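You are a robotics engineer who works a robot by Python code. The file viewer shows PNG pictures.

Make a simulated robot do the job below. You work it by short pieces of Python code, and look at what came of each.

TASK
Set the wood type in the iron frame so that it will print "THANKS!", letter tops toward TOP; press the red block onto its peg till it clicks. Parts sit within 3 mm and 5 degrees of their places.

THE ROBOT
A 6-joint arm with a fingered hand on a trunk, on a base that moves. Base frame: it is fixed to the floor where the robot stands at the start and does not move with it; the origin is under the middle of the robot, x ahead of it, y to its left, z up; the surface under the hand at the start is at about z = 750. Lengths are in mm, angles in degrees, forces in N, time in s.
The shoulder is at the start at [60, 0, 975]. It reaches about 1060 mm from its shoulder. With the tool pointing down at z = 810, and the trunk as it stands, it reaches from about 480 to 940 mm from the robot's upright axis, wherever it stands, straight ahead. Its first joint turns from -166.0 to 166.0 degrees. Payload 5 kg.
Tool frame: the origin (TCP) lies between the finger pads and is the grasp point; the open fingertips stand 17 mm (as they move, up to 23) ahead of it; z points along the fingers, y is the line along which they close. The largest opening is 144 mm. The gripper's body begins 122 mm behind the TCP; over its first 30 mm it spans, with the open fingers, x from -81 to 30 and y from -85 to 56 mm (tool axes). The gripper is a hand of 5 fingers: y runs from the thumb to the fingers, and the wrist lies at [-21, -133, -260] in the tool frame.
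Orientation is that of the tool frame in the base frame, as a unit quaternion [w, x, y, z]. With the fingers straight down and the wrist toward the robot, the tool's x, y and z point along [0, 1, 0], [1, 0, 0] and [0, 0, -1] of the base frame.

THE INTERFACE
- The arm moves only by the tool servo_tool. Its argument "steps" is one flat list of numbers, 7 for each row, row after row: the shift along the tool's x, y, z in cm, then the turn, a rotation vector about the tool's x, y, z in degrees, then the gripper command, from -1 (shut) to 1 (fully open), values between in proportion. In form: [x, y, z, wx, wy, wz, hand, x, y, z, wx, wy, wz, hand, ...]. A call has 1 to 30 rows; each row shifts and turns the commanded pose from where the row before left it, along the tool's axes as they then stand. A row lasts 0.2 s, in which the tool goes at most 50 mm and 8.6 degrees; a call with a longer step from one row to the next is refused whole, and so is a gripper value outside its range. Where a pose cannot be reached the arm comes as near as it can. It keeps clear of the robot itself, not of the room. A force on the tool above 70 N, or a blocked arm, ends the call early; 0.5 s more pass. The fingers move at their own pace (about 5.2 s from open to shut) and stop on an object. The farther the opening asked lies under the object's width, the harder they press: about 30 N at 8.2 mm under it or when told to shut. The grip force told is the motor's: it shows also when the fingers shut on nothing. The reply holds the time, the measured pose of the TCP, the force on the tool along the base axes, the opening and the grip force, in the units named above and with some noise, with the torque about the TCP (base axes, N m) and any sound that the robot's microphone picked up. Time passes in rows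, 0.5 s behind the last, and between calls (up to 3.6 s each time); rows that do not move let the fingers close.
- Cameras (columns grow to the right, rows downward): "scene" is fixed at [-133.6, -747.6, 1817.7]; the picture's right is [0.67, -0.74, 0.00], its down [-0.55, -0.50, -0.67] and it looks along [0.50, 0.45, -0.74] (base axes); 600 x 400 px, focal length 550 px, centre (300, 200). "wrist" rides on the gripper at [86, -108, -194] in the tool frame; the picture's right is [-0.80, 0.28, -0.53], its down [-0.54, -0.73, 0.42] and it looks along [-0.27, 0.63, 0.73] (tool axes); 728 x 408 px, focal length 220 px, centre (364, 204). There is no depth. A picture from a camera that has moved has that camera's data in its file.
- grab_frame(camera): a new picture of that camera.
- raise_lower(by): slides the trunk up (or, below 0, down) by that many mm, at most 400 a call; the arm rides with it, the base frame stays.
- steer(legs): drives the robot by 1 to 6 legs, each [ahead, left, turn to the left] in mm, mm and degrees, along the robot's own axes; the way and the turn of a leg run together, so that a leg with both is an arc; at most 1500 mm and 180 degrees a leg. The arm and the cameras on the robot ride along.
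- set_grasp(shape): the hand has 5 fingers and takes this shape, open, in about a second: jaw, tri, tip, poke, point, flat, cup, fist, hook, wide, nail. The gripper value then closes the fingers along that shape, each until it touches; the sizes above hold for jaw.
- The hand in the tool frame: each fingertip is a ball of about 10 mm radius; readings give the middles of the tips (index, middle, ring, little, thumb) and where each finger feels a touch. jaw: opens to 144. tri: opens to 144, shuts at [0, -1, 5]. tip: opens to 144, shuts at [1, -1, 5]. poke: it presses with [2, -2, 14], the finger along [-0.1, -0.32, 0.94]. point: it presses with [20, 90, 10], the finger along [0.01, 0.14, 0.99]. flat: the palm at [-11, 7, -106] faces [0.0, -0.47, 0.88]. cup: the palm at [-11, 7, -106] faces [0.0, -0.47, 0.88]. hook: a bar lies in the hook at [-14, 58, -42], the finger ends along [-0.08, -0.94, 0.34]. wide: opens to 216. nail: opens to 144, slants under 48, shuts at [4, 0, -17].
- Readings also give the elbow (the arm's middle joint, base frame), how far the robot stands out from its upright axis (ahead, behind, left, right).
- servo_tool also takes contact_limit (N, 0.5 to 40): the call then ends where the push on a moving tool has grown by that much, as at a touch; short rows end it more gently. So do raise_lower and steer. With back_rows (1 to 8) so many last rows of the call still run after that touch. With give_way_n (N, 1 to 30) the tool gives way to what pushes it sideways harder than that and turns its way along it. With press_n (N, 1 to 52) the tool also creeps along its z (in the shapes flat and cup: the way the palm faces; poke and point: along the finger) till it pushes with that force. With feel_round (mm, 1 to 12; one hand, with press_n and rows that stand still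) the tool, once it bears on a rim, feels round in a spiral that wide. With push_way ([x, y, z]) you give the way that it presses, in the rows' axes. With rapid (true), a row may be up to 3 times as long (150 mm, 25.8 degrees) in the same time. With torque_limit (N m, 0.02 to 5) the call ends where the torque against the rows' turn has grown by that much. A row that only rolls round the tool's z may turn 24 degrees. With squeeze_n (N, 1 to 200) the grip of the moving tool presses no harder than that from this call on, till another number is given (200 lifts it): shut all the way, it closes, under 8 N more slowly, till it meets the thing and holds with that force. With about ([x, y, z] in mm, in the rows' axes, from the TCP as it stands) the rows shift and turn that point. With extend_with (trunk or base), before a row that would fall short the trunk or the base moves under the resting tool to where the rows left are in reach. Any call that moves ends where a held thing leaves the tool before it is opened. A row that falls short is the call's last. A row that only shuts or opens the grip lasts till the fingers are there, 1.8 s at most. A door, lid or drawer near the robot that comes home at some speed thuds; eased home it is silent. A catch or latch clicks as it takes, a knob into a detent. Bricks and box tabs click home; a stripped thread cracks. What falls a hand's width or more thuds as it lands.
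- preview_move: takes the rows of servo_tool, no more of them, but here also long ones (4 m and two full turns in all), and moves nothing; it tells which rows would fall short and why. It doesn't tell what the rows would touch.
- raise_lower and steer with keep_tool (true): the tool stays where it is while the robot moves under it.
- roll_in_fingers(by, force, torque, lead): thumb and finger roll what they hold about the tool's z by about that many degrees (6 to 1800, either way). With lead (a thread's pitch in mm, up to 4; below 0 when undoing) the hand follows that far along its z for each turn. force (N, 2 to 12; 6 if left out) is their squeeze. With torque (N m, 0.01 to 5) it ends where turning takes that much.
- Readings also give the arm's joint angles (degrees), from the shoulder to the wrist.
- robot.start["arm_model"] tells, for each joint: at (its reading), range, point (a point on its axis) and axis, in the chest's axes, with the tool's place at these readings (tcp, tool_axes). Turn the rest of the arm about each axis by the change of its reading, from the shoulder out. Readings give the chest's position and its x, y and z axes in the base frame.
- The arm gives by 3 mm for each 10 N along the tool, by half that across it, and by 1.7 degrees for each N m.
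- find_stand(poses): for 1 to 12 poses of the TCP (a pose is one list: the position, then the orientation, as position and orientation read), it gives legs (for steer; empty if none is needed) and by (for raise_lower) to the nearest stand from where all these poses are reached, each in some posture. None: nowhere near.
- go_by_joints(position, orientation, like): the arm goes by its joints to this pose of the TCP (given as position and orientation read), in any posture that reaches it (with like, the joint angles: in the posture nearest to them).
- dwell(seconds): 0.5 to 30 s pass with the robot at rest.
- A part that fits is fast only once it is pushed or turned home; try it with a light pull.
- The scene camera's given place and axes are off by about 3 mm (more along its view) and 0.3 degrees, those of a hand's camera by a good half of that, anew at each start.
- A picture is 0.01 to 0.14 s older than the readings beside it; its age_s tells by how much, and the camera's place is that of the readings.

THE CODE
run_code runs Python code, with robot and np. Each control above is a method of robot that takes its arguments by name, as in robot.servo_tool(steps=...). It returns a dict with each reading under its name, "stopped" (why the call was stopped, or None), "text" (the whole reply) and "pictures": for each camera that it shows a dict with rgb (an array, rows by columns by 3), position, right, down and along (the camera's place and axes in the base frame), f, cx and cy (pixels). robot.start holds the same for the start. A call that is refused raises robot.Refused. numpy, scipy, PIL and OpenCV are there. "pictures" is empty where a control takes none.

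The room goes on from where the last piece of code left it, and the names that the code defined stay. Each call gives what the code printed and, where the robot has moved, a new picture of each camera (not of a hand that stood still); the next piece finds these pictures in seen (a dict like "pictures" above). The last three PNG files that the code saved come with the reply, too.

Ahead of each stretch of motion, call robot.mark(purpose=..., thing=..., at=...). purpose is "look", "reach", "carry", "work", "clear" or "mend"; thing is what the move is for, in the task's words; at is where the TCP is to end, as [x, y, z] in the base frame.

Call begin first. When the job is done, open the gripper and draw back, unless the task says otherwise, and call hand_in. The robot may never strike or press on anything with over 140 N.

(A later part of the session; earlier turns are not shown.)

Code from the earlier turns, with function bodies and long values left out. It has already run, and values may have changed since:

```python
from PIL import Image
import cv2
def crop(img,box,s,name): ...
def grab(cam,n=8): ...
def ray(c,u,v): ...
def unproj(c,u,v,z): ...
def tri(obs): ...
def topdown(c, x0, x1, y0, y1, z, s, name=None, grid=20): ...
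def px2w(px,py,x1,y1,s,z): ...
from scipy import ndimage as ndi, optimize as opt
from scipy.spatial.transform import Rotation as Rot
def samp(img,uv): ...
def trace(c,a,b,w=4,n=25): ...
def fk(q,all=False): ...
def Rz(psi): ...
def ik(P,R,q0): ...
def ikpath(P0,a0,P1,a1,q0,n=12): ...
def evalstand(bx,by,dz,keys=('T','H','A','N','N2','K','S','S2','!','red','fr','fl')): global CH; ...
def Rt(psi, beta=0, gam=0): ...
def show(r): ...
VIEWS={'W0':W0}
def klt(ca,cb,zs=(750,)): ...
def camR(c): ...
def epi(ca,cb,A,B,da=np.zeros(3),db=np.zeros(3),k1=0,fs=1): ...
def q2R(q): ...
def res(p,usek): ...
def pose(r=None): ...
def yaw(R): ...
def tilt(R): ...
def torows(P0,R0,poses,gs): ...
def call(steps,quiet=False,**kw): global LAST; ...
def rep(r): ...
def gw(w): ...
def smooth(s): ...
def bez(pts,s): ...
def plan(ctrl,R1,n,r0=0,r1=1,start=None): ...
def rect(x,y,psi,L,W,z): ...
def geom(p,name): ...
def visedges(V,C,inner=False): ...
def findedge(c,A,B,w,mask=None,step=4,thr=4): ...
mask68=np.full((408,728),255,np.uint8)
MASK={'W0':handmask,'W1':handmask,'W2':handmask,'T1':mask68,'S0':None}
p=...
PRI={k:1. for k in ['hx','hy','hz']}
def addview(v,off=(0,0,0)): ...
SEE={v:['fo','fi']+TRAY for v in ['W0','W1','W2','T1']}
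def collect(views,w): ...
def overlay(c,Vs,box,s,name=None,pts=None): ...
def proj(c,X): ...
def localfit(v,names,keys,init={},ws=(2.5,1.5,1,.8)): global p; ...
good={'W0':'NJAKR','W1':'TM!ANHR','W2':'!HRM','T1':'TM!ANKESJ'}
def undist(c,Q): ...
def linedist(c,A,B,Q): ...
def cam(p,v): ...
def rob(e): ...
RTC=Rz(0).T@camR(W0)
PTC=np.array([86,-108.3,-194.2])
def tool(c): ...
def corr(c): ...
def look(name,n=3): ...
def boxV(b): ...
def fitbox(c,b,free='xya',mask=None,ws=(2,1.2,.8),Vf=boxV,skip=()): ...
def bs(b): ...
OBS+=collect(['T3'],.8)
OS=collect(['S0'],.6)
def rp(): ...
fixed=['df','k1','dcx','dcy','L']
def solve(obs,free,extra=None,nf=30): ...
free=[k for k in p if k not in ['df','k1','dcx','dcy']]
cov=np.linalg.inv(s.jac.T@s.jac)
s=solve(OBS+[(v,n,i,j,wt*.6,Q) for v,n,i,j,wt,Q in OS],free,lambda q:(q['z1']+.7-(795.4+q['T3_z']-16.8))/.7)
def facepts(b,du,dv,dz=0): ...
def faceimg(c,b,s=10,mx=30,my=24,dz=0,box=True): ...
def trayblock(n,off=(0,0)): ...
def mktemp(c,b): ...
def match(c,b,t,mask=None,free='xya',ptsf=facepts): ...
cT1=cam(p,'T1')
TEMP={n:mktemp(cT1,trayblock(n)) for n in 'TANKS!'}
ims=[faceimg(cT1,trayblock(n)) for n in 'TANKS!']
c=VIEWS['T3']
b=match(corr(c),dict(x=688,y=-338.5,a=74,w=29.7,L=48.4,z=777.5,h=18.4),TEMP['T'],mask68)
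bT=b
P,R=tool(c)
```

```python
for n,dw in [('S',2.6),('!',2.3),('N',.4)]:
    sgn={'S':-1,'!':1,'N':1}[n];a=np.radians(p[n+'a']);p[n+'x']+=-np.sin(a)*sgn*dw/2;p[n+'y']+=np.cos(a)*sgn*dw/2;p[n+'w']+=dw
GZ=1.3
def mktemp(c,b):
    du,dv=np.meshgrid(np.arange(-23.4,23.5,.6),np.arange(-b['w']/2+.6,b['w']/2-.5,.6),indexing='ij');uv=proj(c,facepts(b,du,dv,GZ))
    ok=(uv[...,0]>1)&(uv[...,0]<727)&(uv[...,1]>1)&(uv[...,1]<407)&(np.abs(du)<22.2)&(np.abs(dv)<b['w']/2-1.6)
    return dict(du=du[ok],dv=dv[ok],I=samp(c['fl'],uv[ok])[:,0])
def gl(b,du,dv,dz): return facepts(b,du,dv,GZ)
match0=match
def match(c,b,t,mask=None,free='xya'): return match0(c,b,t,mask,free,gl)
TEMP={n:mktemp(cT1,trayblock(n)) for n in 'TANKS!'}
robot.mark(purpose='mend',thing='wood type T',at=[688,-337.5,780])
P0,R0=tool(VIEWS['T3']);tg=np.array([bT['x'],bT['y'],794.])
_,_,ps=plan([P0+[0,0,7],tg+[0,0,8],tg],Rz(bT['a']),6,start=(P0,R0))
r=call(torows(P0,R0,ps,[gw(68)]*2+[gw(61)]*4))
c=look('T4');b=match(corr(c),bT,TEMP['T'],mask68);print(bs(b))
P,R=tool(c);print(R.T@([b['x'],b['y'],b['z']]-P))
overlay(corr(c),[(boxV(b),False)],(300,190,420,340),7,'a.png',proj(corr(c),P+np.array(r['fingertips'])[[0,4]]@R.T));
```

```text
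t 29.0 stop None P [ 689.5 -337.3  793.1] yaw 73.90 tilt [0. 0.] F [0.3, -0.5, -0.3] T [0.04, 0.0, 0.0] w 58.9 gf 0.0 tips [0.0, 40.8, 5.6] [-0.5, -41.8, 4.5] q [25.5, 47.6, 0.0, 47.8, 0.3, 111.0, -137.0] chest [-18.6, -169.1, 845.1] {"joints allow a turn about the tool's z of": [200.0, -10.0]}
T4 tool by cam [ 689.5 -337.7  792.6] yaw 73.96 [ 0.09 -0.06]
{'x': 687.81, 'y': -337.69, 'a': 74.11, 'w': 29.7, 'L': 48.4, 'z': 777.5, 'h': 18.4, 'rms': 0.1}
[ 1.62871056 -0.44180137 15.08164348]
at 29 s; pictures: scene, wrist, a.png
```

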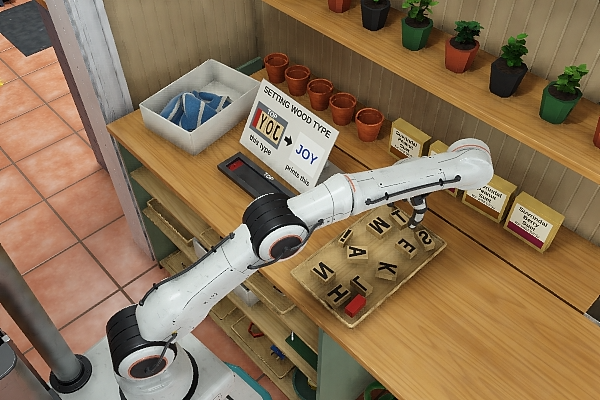

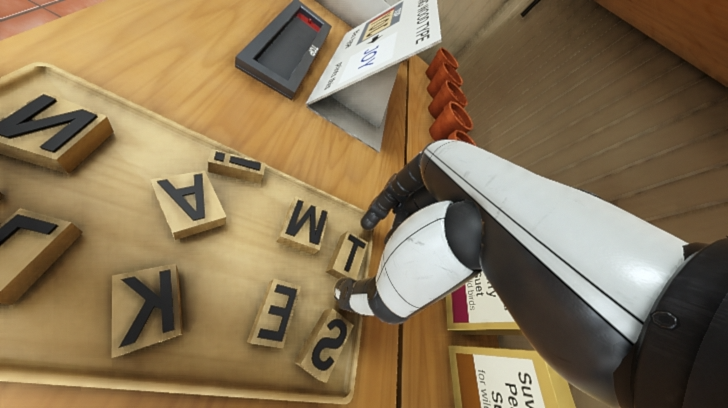

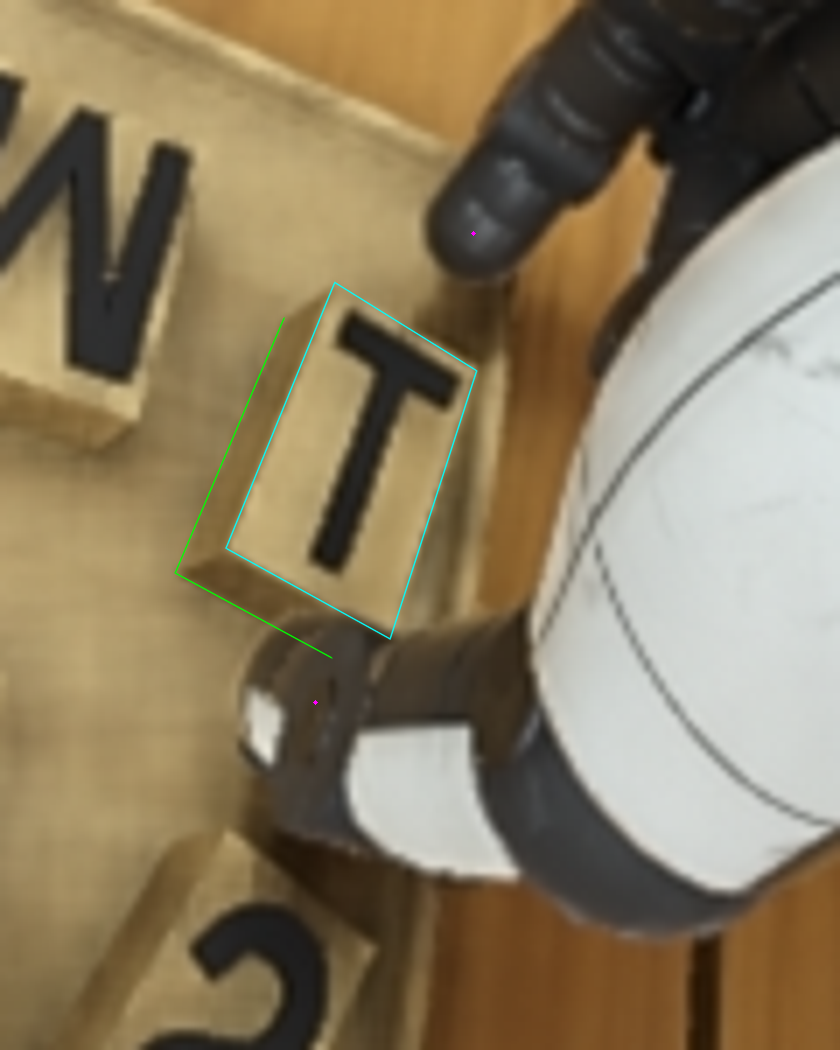

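```python
robot.mark(purpose='reach',thing='wood type T',at=[688,-337.7,778])
def rel(d,n,g,rot=(0,0,0)):
    w=np.diff(smooth(np.linspace(0,1,n+1)));return [float(x) for k in w for x in list(np.array(d)*k/10)+list(np.array(rot)*k)+[g]]
r=call(rel([1.4,-.2,14.3],4,gw(61)),contact_limit=4)
c=look('T5',2);b=match(corr(c),b,TEMP['T'],None);print(bs(b));P,R=tool(c);print(R.T@([b['x'],b['y'],b['z']]-P))
if not r['stopped']:
    r=call([0,0,0,0,0,0,-1]*2,squeeze_n=12)
    c=look('T6');b=match(corr(c),b,TEMP['T'],None);print(bs(b))
    P,R=tool(c);print(R.T@([b['x'],b['y'],b['z']]-P))
overlay(corr(c),[(boxV(b),False)],(300,190,420,340),7,'a.png',proj(corr(c),P+np.array(r['fingertips'])[[0,4]]@R.T));
```

```text
t 30.2 stop None P [ 689.1 -337.5  778.6] yaw 73.90 tilt [-0.02 -0.11] F [-0.1, 0.2, 0.4] T [-0.02, 0.02, -0.01] w 58.9 gf 0.2 tips [0.0, 40.8, 5.6] [-0.5, -41.8, 4.5] q [25.4, 47.4, 0.0, 50.3, 1.6, 108.4, -136.9] chest [-18.6, -169.1, 845.1] {"joints allow a turn about the tool's z of": [80.0, -20.0]}
T5 tool by cam [ 688.7 -336.7  778.2] yaw 73.88 [ 0.1  -0.24]
{'x': 688.64, 'y': -337.89, 'a': 74.29, 'w': 29.7, 'L': 48.4, 'z': 777.5, 'h': 18.4, 'rms': 0.11}
[-0.24494249 -1.11692429  0.66300292]
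t 31.9 stop None P [ 688.6 -337.7  779. ] yaw 73.90 tilt [ 0.11 -0.02] F [-0.2, 0.0, -0.4] T [0.03, -0.01, 0.01] w 41.6 gf 12.4 tips [-0.2, 31.9, 6.2] [-0.5, -31.3, 4.3] q [25.5, 47.3, 0.0, 50.5, 1.6, 108.3, -137.0] chest [-18.6, -169.1, 845.1] {'mean force': [-0.15, 0.05, -0.1], 'touch': [[-0.2, 25.2, 5.6], None, None, None, [-0.3, -23.4, 4.2]], "joints allow a turn about the tool's z of": [80.0, -20.0]}
T6 tool by cam [ 687.  -336.4  777.7] yaw 73.97 [ 0.1  -0.15]
{'x': 687.78, 'y': -334.72, 'a': 74.41, 'w': 29.7, 'L': 48.4, 'z': 777.5, 'h': 18.4, 'rms': 0.2}
[-0.29997107  1.78463267  0.1900205 ]
at 32 s; pictures: scene, wrist, a.png
```

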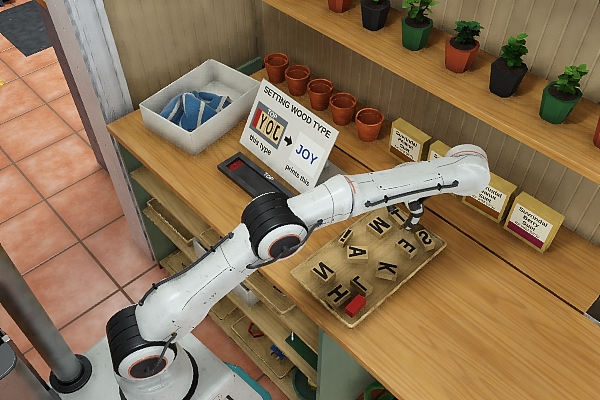

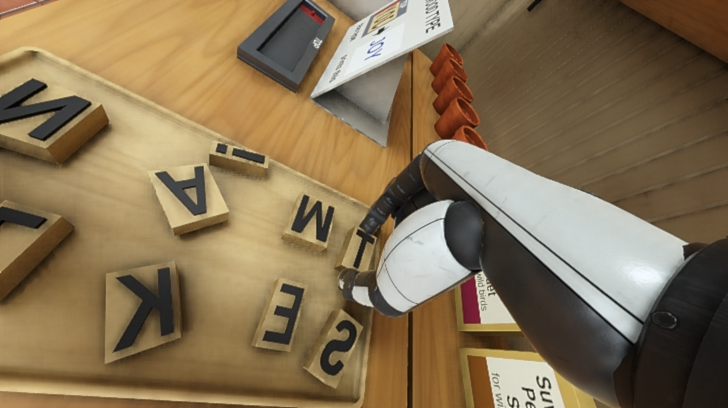

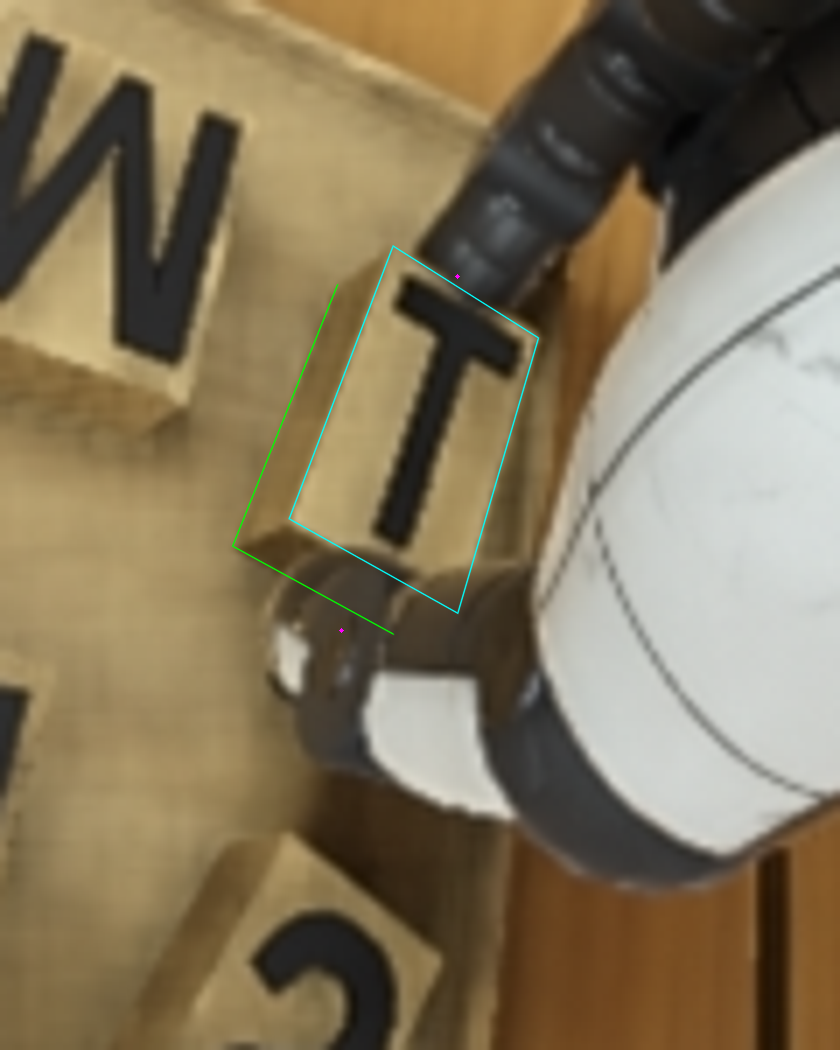

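```python
FA=p['fa'];FU=Rz(FA)[:,1];FV=Rz(FA)[:,0];FC=np.array([p['fx'],p['fy'],0])
def slot(s,z,u=0): return FC+FV*s+FU*u+[0,0,z]
robot.mark(purpose='carry',thing='wood type T',at=[float(x) for x in slot(-100,786,-1.5)])
P0,R0=pose();tg=slot(-97,797,-1.8)
_,_,ps=plan([P0+[0,0,75],[560,-290,840],tg+[0,0,45],tg],Rz(FA),18,.12,.92)
st=torows(P0,R0,ps,[-1]*18);print(np.array([np.r_[a,yaw(b_)] for a,b_ in ps]).round(0)[:6]);print(robot.preview_move(steps=st)['text'][:40])
r=call(st)
c=look('T7',4)
crop(c['rgb'],(300,190,420,340),7,'a.png')
```

```text
[[ 689. -338.  782.   74.]
 [ 688. -337.  789.   74.]
 [ 685. -336.  798.   71.]
 [ 678. -332.  809.   67.]
 [ 667. -325.  819.   62.]
 [ 652. -313.  827.   57.]]
every row is in reach
fingertips at the 
t 35.9 stop None P [537.1 -80.4 796.1] yaw -4.78 tilt [-0.09 -0.24] F [0.9, -0.6, -0.4] T [0.02, 0.0, 0.01] w 41.3 gf 12.1 tips [-0.2, 31.9, 6.2] [-0.5, -31.3, 4.3] q [-12.5, -8.6, 0.0, 124.5, -30.0, 35.0, 23.2] chest [-20.2, -168.9, 846.2] {'touch': [[0.1, 24.9, 6.2], None, None, None, [-0.4, -23.2, 4.7]], "joints allow a turn about the tool's z of": [210.0, 0.0]}
T7 tool by cam [535.9 -78.8 796.4] yaw -4.67 [-0.1  -0.12]
at 36 s; pictures: scene, wrist, a.png
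```

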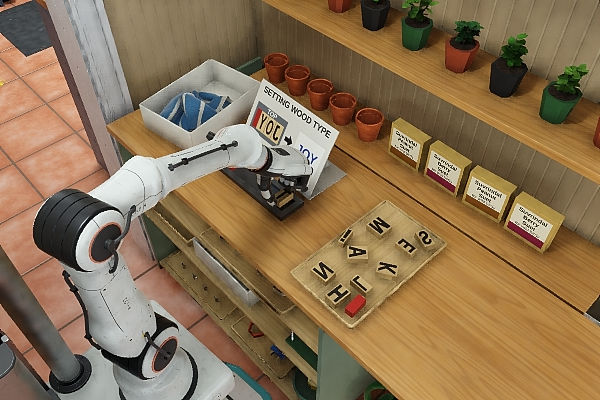

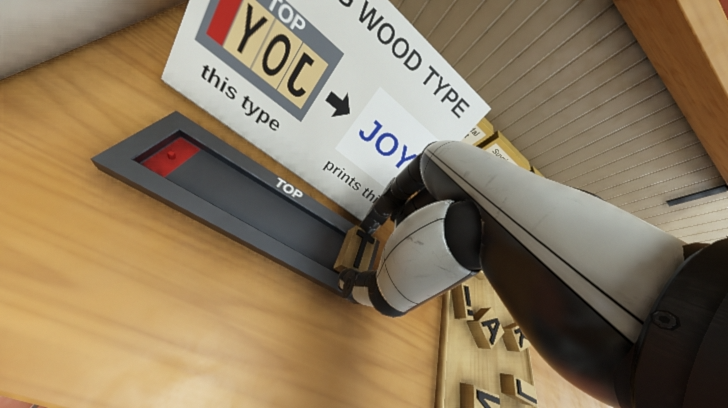

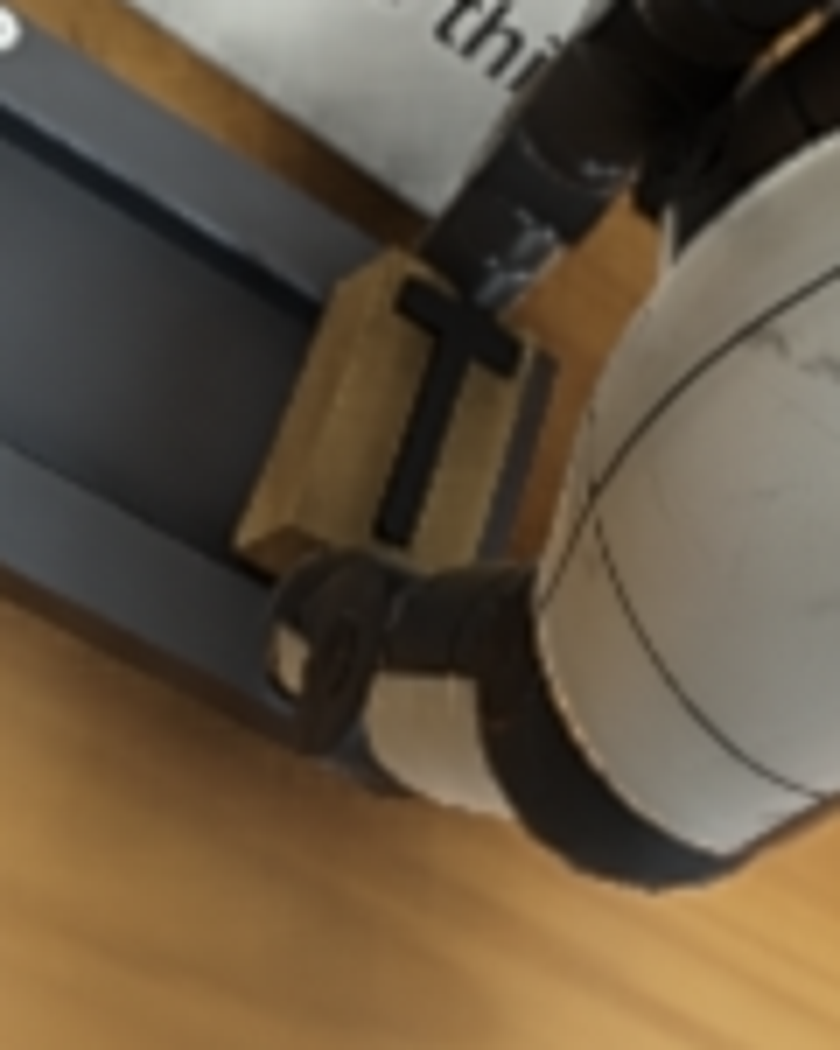

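```python
maskH=np.full((408,728),255,np.uint8)
cv2.fillPoly(maskH,[np.array([(357,222),(383,178),(420,137),(460,133),(690,235),(728,228),(728,408),(600,408),(480,280),(395,322),(350,307),(335,292),(335,277),(345,266),(372,267),(380,240),(370,238)],np.int32)],0)
maskB=maskH.copy();cv2.fillPoly(maskB,[np.array([(355,219),(343,229),(328,268),(340,282),(378,272),(383,236)],np.int32)],0)
def locate(v,names,mask,ws=(2.5,1.5,1,.8)):
    addview(v);PRI.update({v+'_x':1.2,v+'_y':1.2,v+'_z':1.,v+'_a':.13,v+'_b':.13,v+'_c':.13});MASK[v]=mask;SEE[v]=names
    for w in ws: solve(collect([v],w),[v+'_'+a for a in 'xyzabc'])
    print(v,'offset',[round(float(p[v+'_'+a]),2) for a in 'xyzabc']);return collect([v],.8)
def toolw(v):
    c=cam(p,v);R=camR(c)@Rot.from_rotvec(np.radians([p['ha'],p['hb'],p['hc']])).as_matrix().T;C=c['position']-R@np.array([p['hx'],p['hy'],p['hz']]);R=R@RTC.T;return C-R@PTC,R
o7=locate('T7',['fo','fi','A','N','!','J'],maskB)
c=cam(p,'T7')
for v,n,i,j,wt,Q in o7:
    V=geom(p,n);e=linedist(c,V[i],V[j],Q)
    if n[0]=='f':print(n,i,j,len(Q),np.median(e).round(2),e[::4].round(1))
overlay(c,[(geom(p,n),n=='fi') for n in ['fo','fi']],(80,100,400,320),4.5,'a.png',np.vstack([o[5] for o in o7]))
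def frameimg(c,z,s=5,name=None,g=1.0):
    du,dv=np.meshgrid(50-(np.arange(100*s)+.5)/s,140-(np.arange(280*s)+.5)/s,indexing='ij')
    uv=(proj(c,facepts(dict(x=p['fx'],y=p['fy'],a=p['fa'],z=z),du,dv))-.5).astype(np.float32);im=cv2.remap(c['rgb'],uv[...,0],uv[...,1],cv2.INTER_CUBIC)
    im=(255*(im/255.)**g).astype(np.uint8)
    for su in (-1,1):
        for sv in (-1,1): cv2.drawMarker(im,(int((140+sv*p['fiW']/2)*s),int((50+su*p['fiL']/2)*s)),(0,255,255),0,14,1)
    if name: Image.fromarray(im).save(name)
    return im
Image.fromarray(np.vstack([frameimg(c,p['fz'],g=.7),frameimg(c,p['bz'],g=.7)])).save('b.png')
```

```text
T7 offset [1.85, -1.24, -0.83, 0.21, 0.03, -0.05]
fo 0 1 24 0.3 [0.2 0.2 0.3 0.3 0.3 0.3]
fo 1 2 48 -0.5 [-0.7 -0.6 -0.6 -0.6 -0.6 -0.6 -0.6 -0.5 -0.4 -0.3 -0.3 -0.2]
fo 3 0 45 0.2 [ 0.   0.3 -0.2 -0.2  0.2  0.2  0.1  0.2  0.1  0.2  0.3  0.3]
fo 5 6 67 -0.2 [-0.7 -0.4 -0.4 -0.5 -0.3 -0.2 -0.3 -0.3 -0.2 -0.2 -0.3 -0.1 -0.1 -0.2 -0.   0.1 -0. ]
fi 0 1 13 -0.2 [-0.2 -0.1 -0.2 -0. ]
fi 1 2 55 0.3 [-0.5 -0.2 -0.2  0.1  0.1  0.2  0.2  0.3  0.4  0.4  0.5  0.5  0.4  0.2]
fi 3 0 10 -0.7 [-0.7 -0.7 -0.7]
fi 4 5 12 -0.4 [-0.6 -0.4 -0.4]
fi 7 4 37 -0.7 [-0.7 -0.7 -0.7 -0.7 -0.6 -0.7 -0.6 -0.6 -0.6 -0.7]
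at 36 s; pictures: a.png, b.png
```

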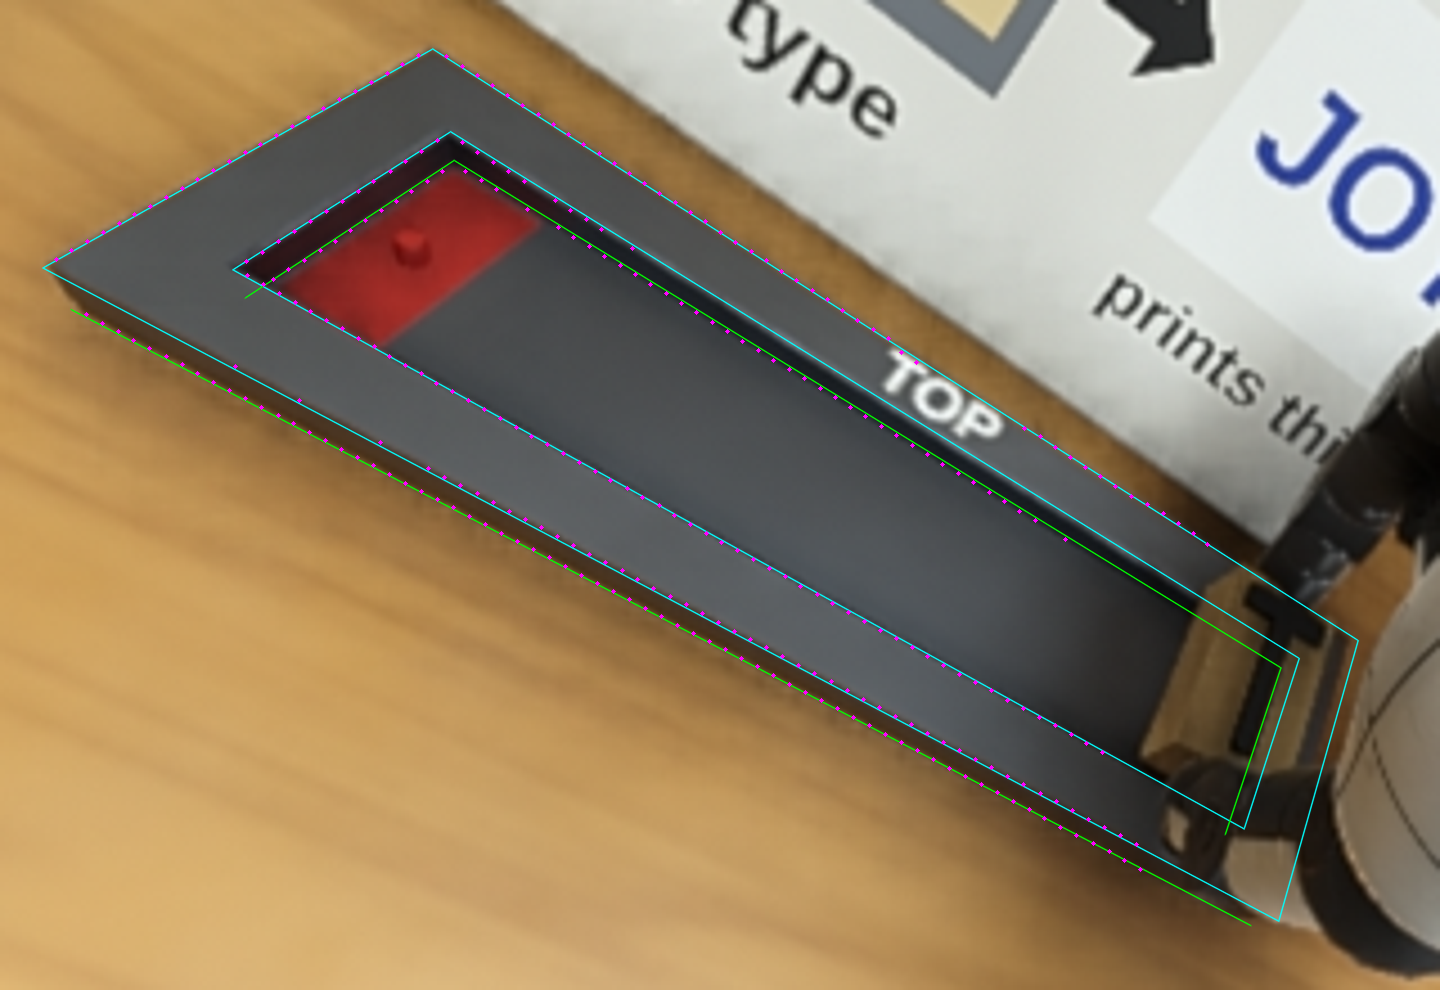

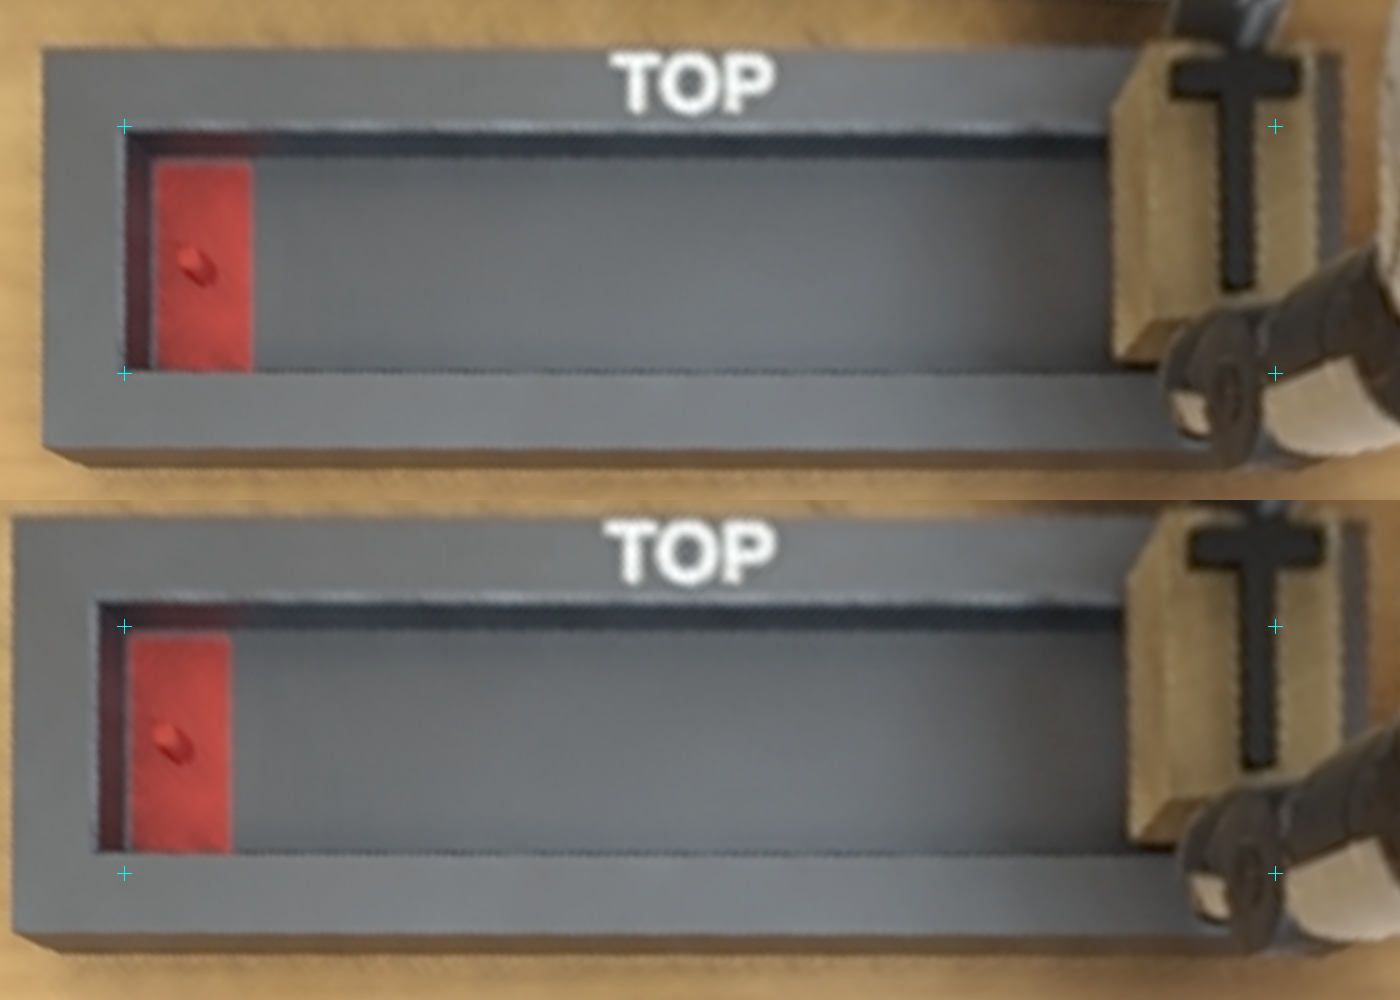

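```python
mask7=maskB.copy();cv2.fillPoly(mask7,[np.array([(377,242),(382,242),(374,268),(370,268)],np.int32)],255)
MASK['T7']=mask7
p.update(T7_z=p['T7_z']+2.4,T7_y=p['T7_y']-.6,T7_x=p['T7_x']-.9)
SEE['T7']=['fo','fi']
for w in [2,1.5,1,.8]: solve(collect(['T7'],w),['T7_'+a for a in 'xyzabc'])
SEE['T7']=['fo','fi','A','N','!','J']
o7=collect(['T7'],1.)
o4=locate('T4',['fo','fi']+list('M!ANKESJ'),mask68,(1.5,1.2,1,.8));o5=locate('T5',['fo','fi']+list('M!ANKESJ'),mask68,(1.5,1.2,1,.8))
OBS=[o for o in OBS if not (o[1] in 'S!' and (o[2],o[3])==({'S':(2,3),'!':(0,1)}[o[1]]))]
OSw=[(v,n,i,j,wt*.6,Q) for v,n,i,j,wt,Q in OS]
free=[k for k in p if k not in ['df','k1','dcx','dcy']]
touchc=lambda q:(q['z1']+.7-(795.4+q['T3_z']-16.8))/1.
s=solve(OBS+OSw+o7+o4+o5,free,touchc,15);print(s.cost);rp()
c=cam(p,'T7')
for v,n,i,j,wt,Q in collect(['T7'],1.2):
    V=geom(p,n);e=linedist(c,V[i],V[j],Q)
    if n[0]=='f':print(n,i,j,len(Q),np.median(e).round(2),e[::4].round(1))
Image.fromarray(np.vstack([frameimg(c,p['fz'],g=.7),frameimg(cam(p,'W2'),p['fz'],g=.7)])).save('b.png')
c5=cam(p,'T5');ims=[faceimg(c5,{**trayblock(n),'z':p['z1']}) for n in 'MANKS!']
Image.fromarray(np.vstack([np.hstack(ims[:3]),np.hstack(ims[3:])])).save('a.png')
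```

```text
T4 offset [-0.68, 0.08, 1.75, 0.02, -0.05, 0.04]
T5 offset [-0.95, -0.07, 0.93, 0.15, -0.02, 0.1]
338.31702290550635
{'fx': 547.13, 'fy': 16.34, 'fa': -4.78, 'foL': 80.79, 'foW': 263.66, 'fiL': 49.46, 'fiW': 230.77, 'fz': 768.96, 'bz': 759.18, 'tz': 755.86, 'L': 48.7, 'RL': 46.99, 'z1': 776.84, 'z0': 758.26, 'rz': 777.61, 'hx': 0.04, 'hy': -0.07, 'hz': -0.73, 'ha': 0.11, 'hb': -0.13, 'hc': 0.03, 'Tx': 688.1, 'Ty': -306.13, 'Ta': 74.03, 'Tw': 29.69, 'Hx': 412.79, 'Hy': -362.41, 'Ha': -7.35, 'Hw': 31.37, 'Ax': 530.93, 'Ay': -324.94, 'Aa': -50.66, 'Aw': 37.68, 'Nx': 436.16, 'Ny': -298.68, 'Na': 87.74, 'Nw': 34.46, 'Kx': 539.23, 'Ky': -405.91, 'Ka': 115.91, 'Kw': 31.34, 'Sx': 673.91, 'Sy': -421.25, 'Sa': 62.82, 'Sw': 27.46, '!x': 551.38, '!y': -272.54, '!a': 8.82, '!w': 15.65, 'Rx': 418.92, 'Ry': -408.3, 'Ra': -1.93, 'Rw': 22.61, 'Mx': 631.03, 'My': -314.6, 'Ma': 84.06, 'Mw': 39.04, 'Ex': 621.19, 'Ey': -400.94, 'Ea': 84.37, 'Ew': 25.79, 'Jx': 468.62, 'Jy': -386.21, 'Ja': 84.11, 'Jw': 23.91, 'W0_x': 0.26, 'W0_y': -1.3, 'W0_z': -1.4, 'W0_a': 0.18, 'W0_b': -0.01, 'W0_c': 0.01, 'W1_x': 0.25, 'W1_y': 2.01, 'W1_z': -0.56, 'W1_a': 0.16, 'W1_b': 0.15, 'W1_c': 0.01, 'W2_x': -1.57, 'W2_y': 0.79, 'W2_z': -0.85, 'W2_a': -0.03, 'W2_b': 0.12, 'W2_c': -0.14, 'T1_x': 1.89, 'T1_y': -0.66, 'T1_z': 0.3, 'T1_a': 0.12, 'T1_b': 0.14, 'T1_c': 0.12, 'S0_x': -0.69, 'S0_y': -0.49, 'S0_z': 1.84, 'S0_a': 0.58, 'S0_b': 0.12, 'S0_c': -0.24, 'df': 0.0, 'k1': 0.0, 'dcx': 0.0, 'dcy': 0.0, 'T3_x': 0.0, 'T3_y': 0.12, 'T3_z': -0.26, 'T3_a': 0.01, 'T3_b': 0.01, 'T3_c': -0.01, 'T7_x': 0.56, 'T7_y': -0.34, 'T7_z': 0.87, 'T7_a': -0.16, 'T7_b': 0.0, 'T7_c': 0.06, 'T4_x': -0.37, 'T4_y': -0.01, 'T4_z': 0.87, 'T4_a': -0.0, 'T4_b': -0.05, 'T4_c': -0.0, 'T5_x': -0.62, 'T5_y': -0.19, 'T5_z': -0.02, 'T5_a': 0.14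, 'T5_b': -0.02, 'T5_c': 0.05}
fo 0 1 23 0.2 [0.3 0.2 0.2 0.2 0.1 0.1]
fo 1 2 68 -0.4 [-0.2 -0.2 -0.4 -0.3 -0.3 -0.3 -0.3 -0.3 -0.2 -0.3 -0.4 -0.5 -0.5 -0.6 -0.5 -0.5 -0.5]
fo 2 3 6 0.1 [0.1 0.1]
fo 3 0 49 0.5 [ 1.   0.7  0.8 -0.3 -0.5  0.7  0.7  0.6  0.5  0.4  0.4  0.4  0.4]
fo 5 6 67 0.0 [ 0.1  0.3  0.2  0.1  0.2  0.3  0.1  0.   0.1  0.  -0.2 -0.1 -0.1 -0.2 -0.1 -0.1 -0.2]
fi 0 1 13 -0.1 [-0.1  0.  -0.1 -0.2]
fi 1 2 55 0.3 [ 0.   0.3  0.2  0.4  0.3  0.3  0.4  0.4  0.4  0.3  0.4  0.2  0.2 -0. ]
fi 3 0 47 -0.4 [-0.1 -0.2 -0.3 -0.3 -0.4 -0.4 -0.5 -0.5 -0.5 -0.6 -0.6 -0.5]
fi 4 5 13 -0.3 [-0.5 -0.3 -0.4  0.6]
fi 7 4 46 -0.1 [-0.   0.1  0.1 -0.  -0.   0.  -0.1 -0.2 -0.2 -0.3 -0.5 -0.5]
at 36 s; pictures: b.png, a.png
```

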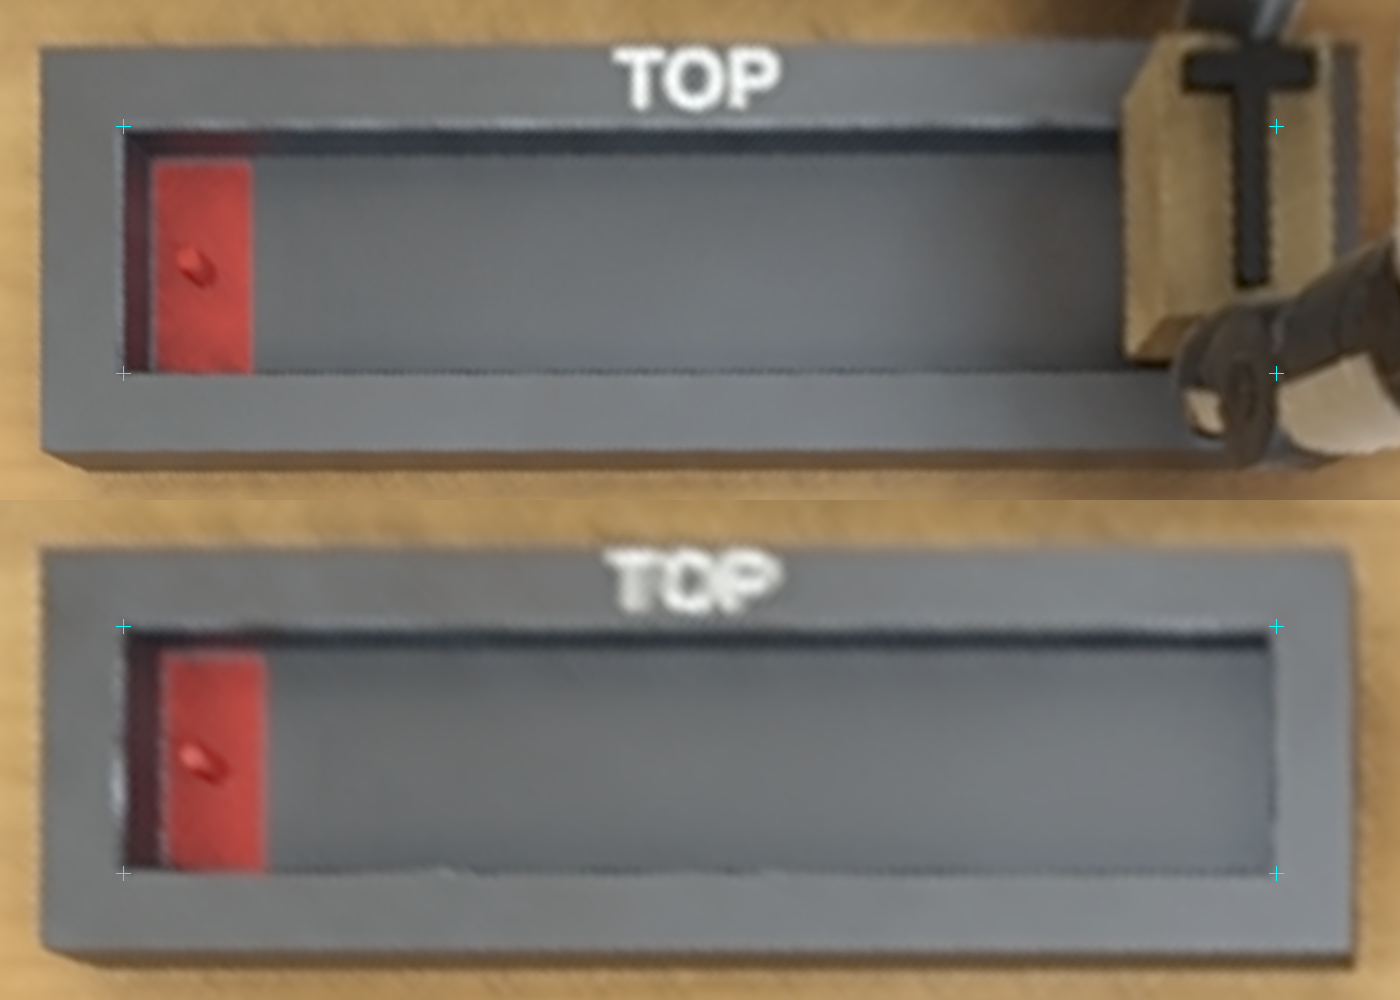

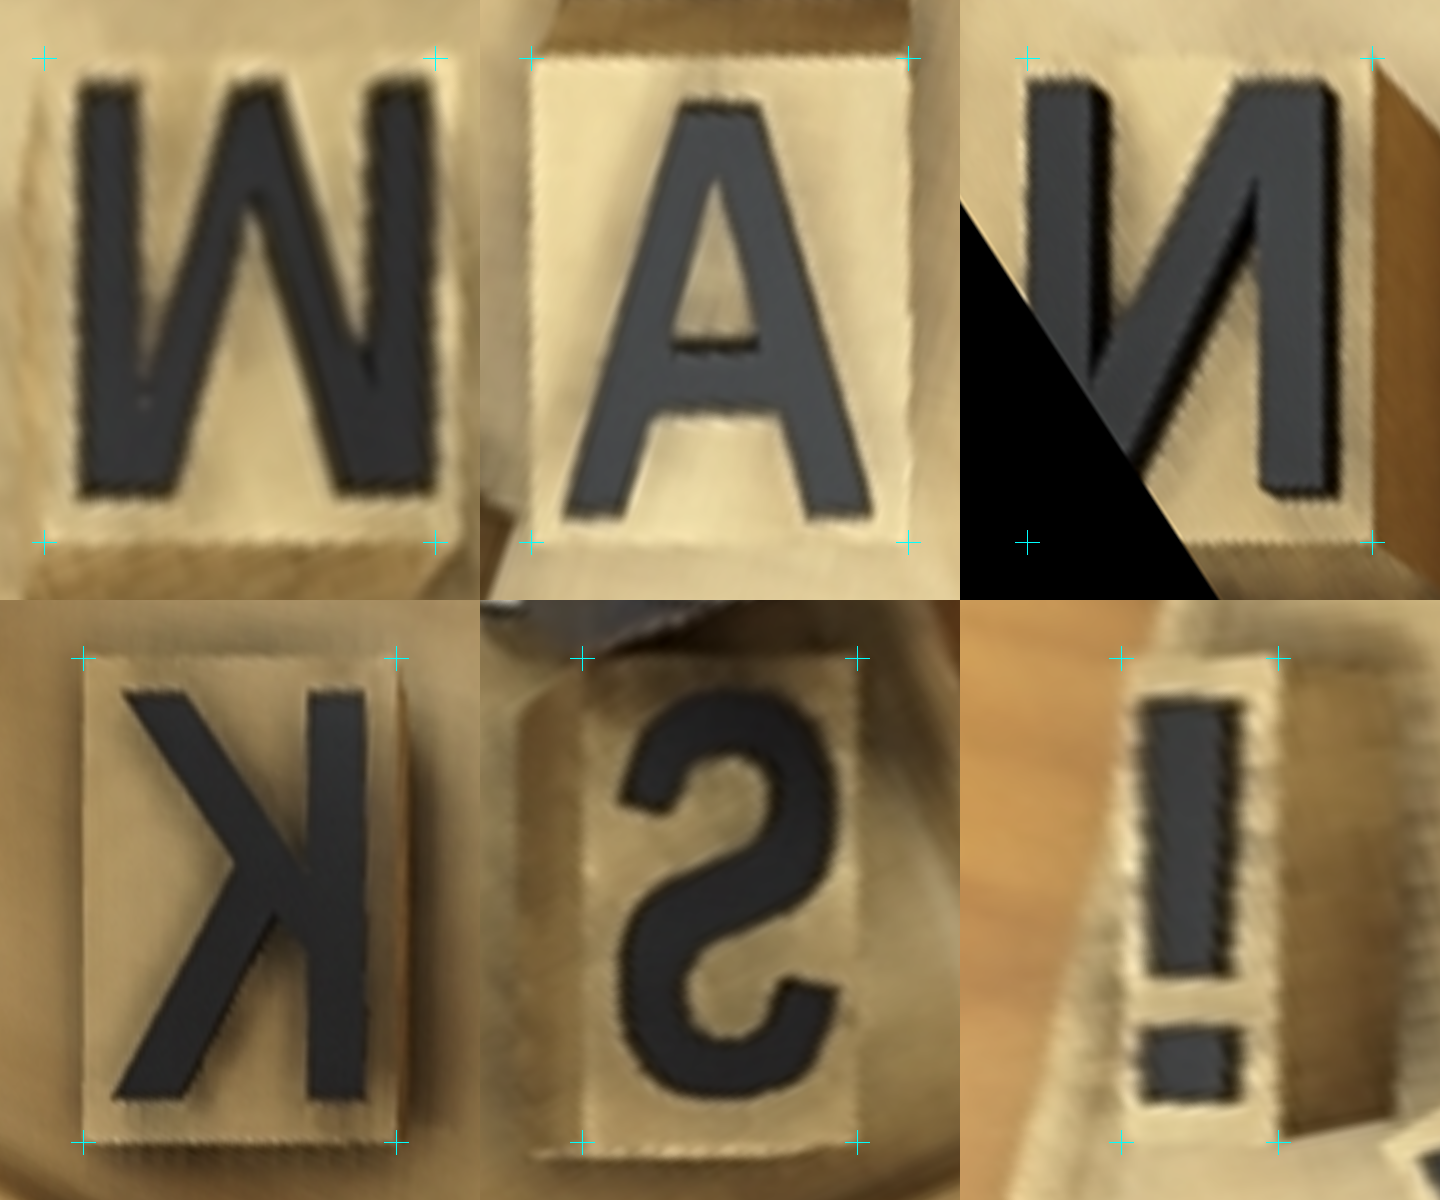

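```python
OBSALL=OBS+OSw+o7+o4+o5
a=np.radians(p['Na']);p['Nx']+=-np.sin(a)*.7;p['Ny']+=np.cos(a)*.7;p['Nw']+=1.4
def trayblock(n,off=(0,0)): return dict(x=p[n+'x']+off[0],y=p[n+'y']+off[1],a=p[n+'a'],w=p[n+'w'],L=48.4,z=p['z1'],h=18.4)
cT1=cam(p,'T1');TEMP={n:mktemp(cT1,trayblock(n)) for n in 'TANKS!'}
FA=p['fa'];FU=Rz(FA)[:,1];FV=Rz(FA)[:,0];FC=np.array([p['fx'],p['fy'],0])
def inframe(b):
    d=np.array([b['x'],b['y'],0])-FC;return dict(u=round(d@FU,2),s=round(d@FV,2),da=round(b['a']-FA,2),bot=round(b['z']-b['h']-p['fz'],2))
def held(v,n,zt,da=0,mask=maskH,name='a.png'):
    c=cam(p,v);P,R=toolw(v);X=P+R@[0,1.5,zt];b=dict(x=X[0],y=X[1],z=X[2],a=yaw(R)+da,L=48.4,w=p[n+'w'],h=18.4)
    b=match(c,b,TEMP[n],mask);print('glyph',inframe(b),'rms %.2f'%b['rms'],'in tool',(R.T@([b['x'],b['y'],b['z']]-P)).round(2),'tool',P.round(2))
    b2=fitbox(c,b,'xya',mask,ws=(1,.8));print('edges',inframe(b2))
    cc=dict(c);cc['rgb']=(255*(c['fl']/255)**.7).astype(np.uint8)
    overlay(cc,[(boxV(b),False),(geom(p,'fi'),True)],(300,200,400,310),9,name);return b
b=held('T7','T',1.35)
```

```text
glyph {'u': np.float64(-0.38), 's': np.float64(-96.75), 'da': np.float64(0.35), 'bot': np.float64(8.83)} rms 0.32 in tool [-0.25  2.19  1.35] tool [536.54 -79.62 797.55]
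edges {'u': np.float64(-0.64), 's': np.float64(-97.16), 'da': np.float64(-0.22), 'bot': np.float64(8.83)}
at 36 s; pictures: a.png
```

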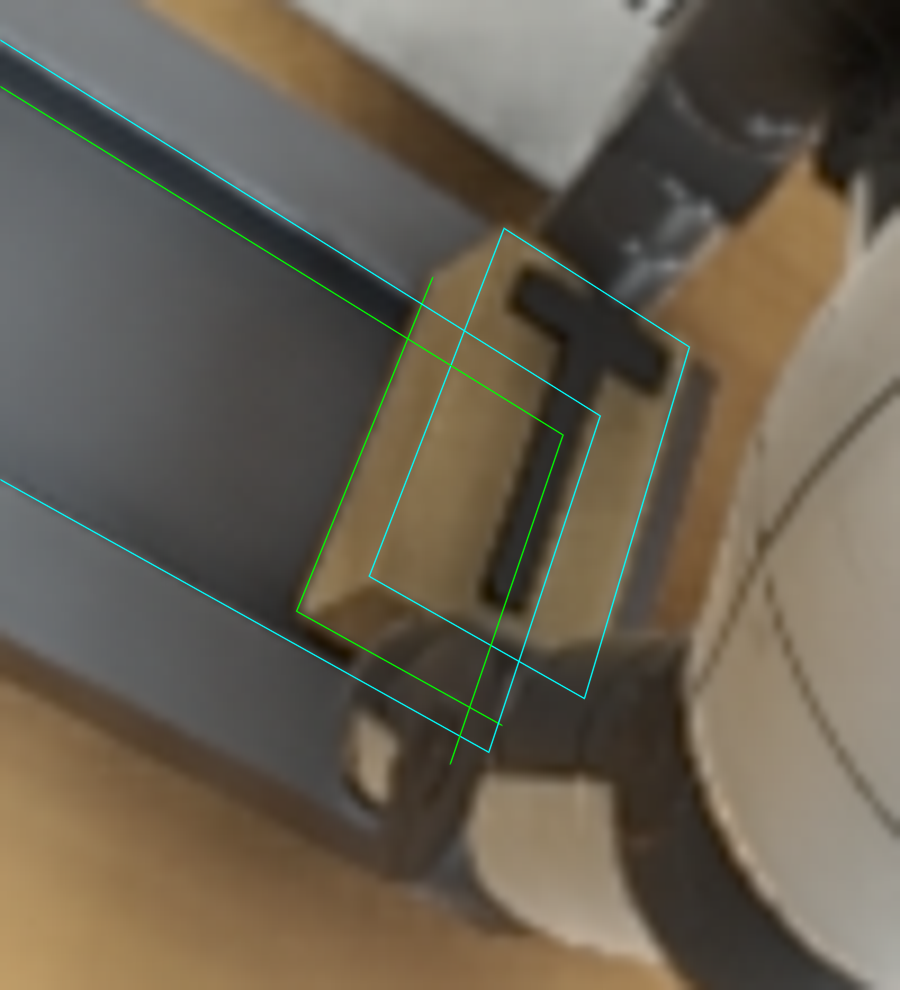

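```python
st=[-.06,.03,.2,0,0,0,-1, -.04,.02,.3,0,0,0,-1]+[0,0,.2,0,0,0,-1]+[0,0,.12,0,0,0,-1]*5
r=call(st,contact_limit=3)
c=look('T8',3);o8=locate('T8',['fo','fi'],maskB);b=held('T8','T',1.35)
frameimg(cam(p,'T8'),p['fz'],g=.7,name='b.png');
```

```text
t 37.9 stop None P [539.1 -80.1 784.7] yaw -4.78 tilt [ 0.07 -0.25] F [0.7, 0.2, 1.2] T [0.01, -0.1, 0.02] w 40.6 gf 11.6 tips [-0.2, 32.9, 5.8] [0.2, -31.2, 4.0] q [-12.3, -7.6, 0.0, 125.4, -30.5, 32.7, 24.9] chest [-20.2, -168.9, 846.3] {'touch': [[-0.1, 27.4, 8.3], None, None, None, [-0.7, -23.2, 4.2]], "joints allow a turn about the tool's z of": [210.0, 0.0]}
T8 tool by cam [538.2 -79.8 785.3] yaw -4.69 [-0.06 -0.22]
T8 offset [-0.31, -0.5, -0.18, -0.14, 0.01, 0.06]
glyph {'u': np.float64(1.72), 's': np.float64(-98.02), 'da': np.float64(1.16), 'bot': np.float64(-3.4)} rms 0.32 in tool [-0.57  2.74  1.35] tool [537.99 -80.69 785.32]
edges {'u': np.float64(2.22), 's': np.float64(-98.33), 'da': np.float64(1.62), 'bot': np.float64(-3.4)}
at 38 s; pictures: scene, wrist, a.png, b.png
```

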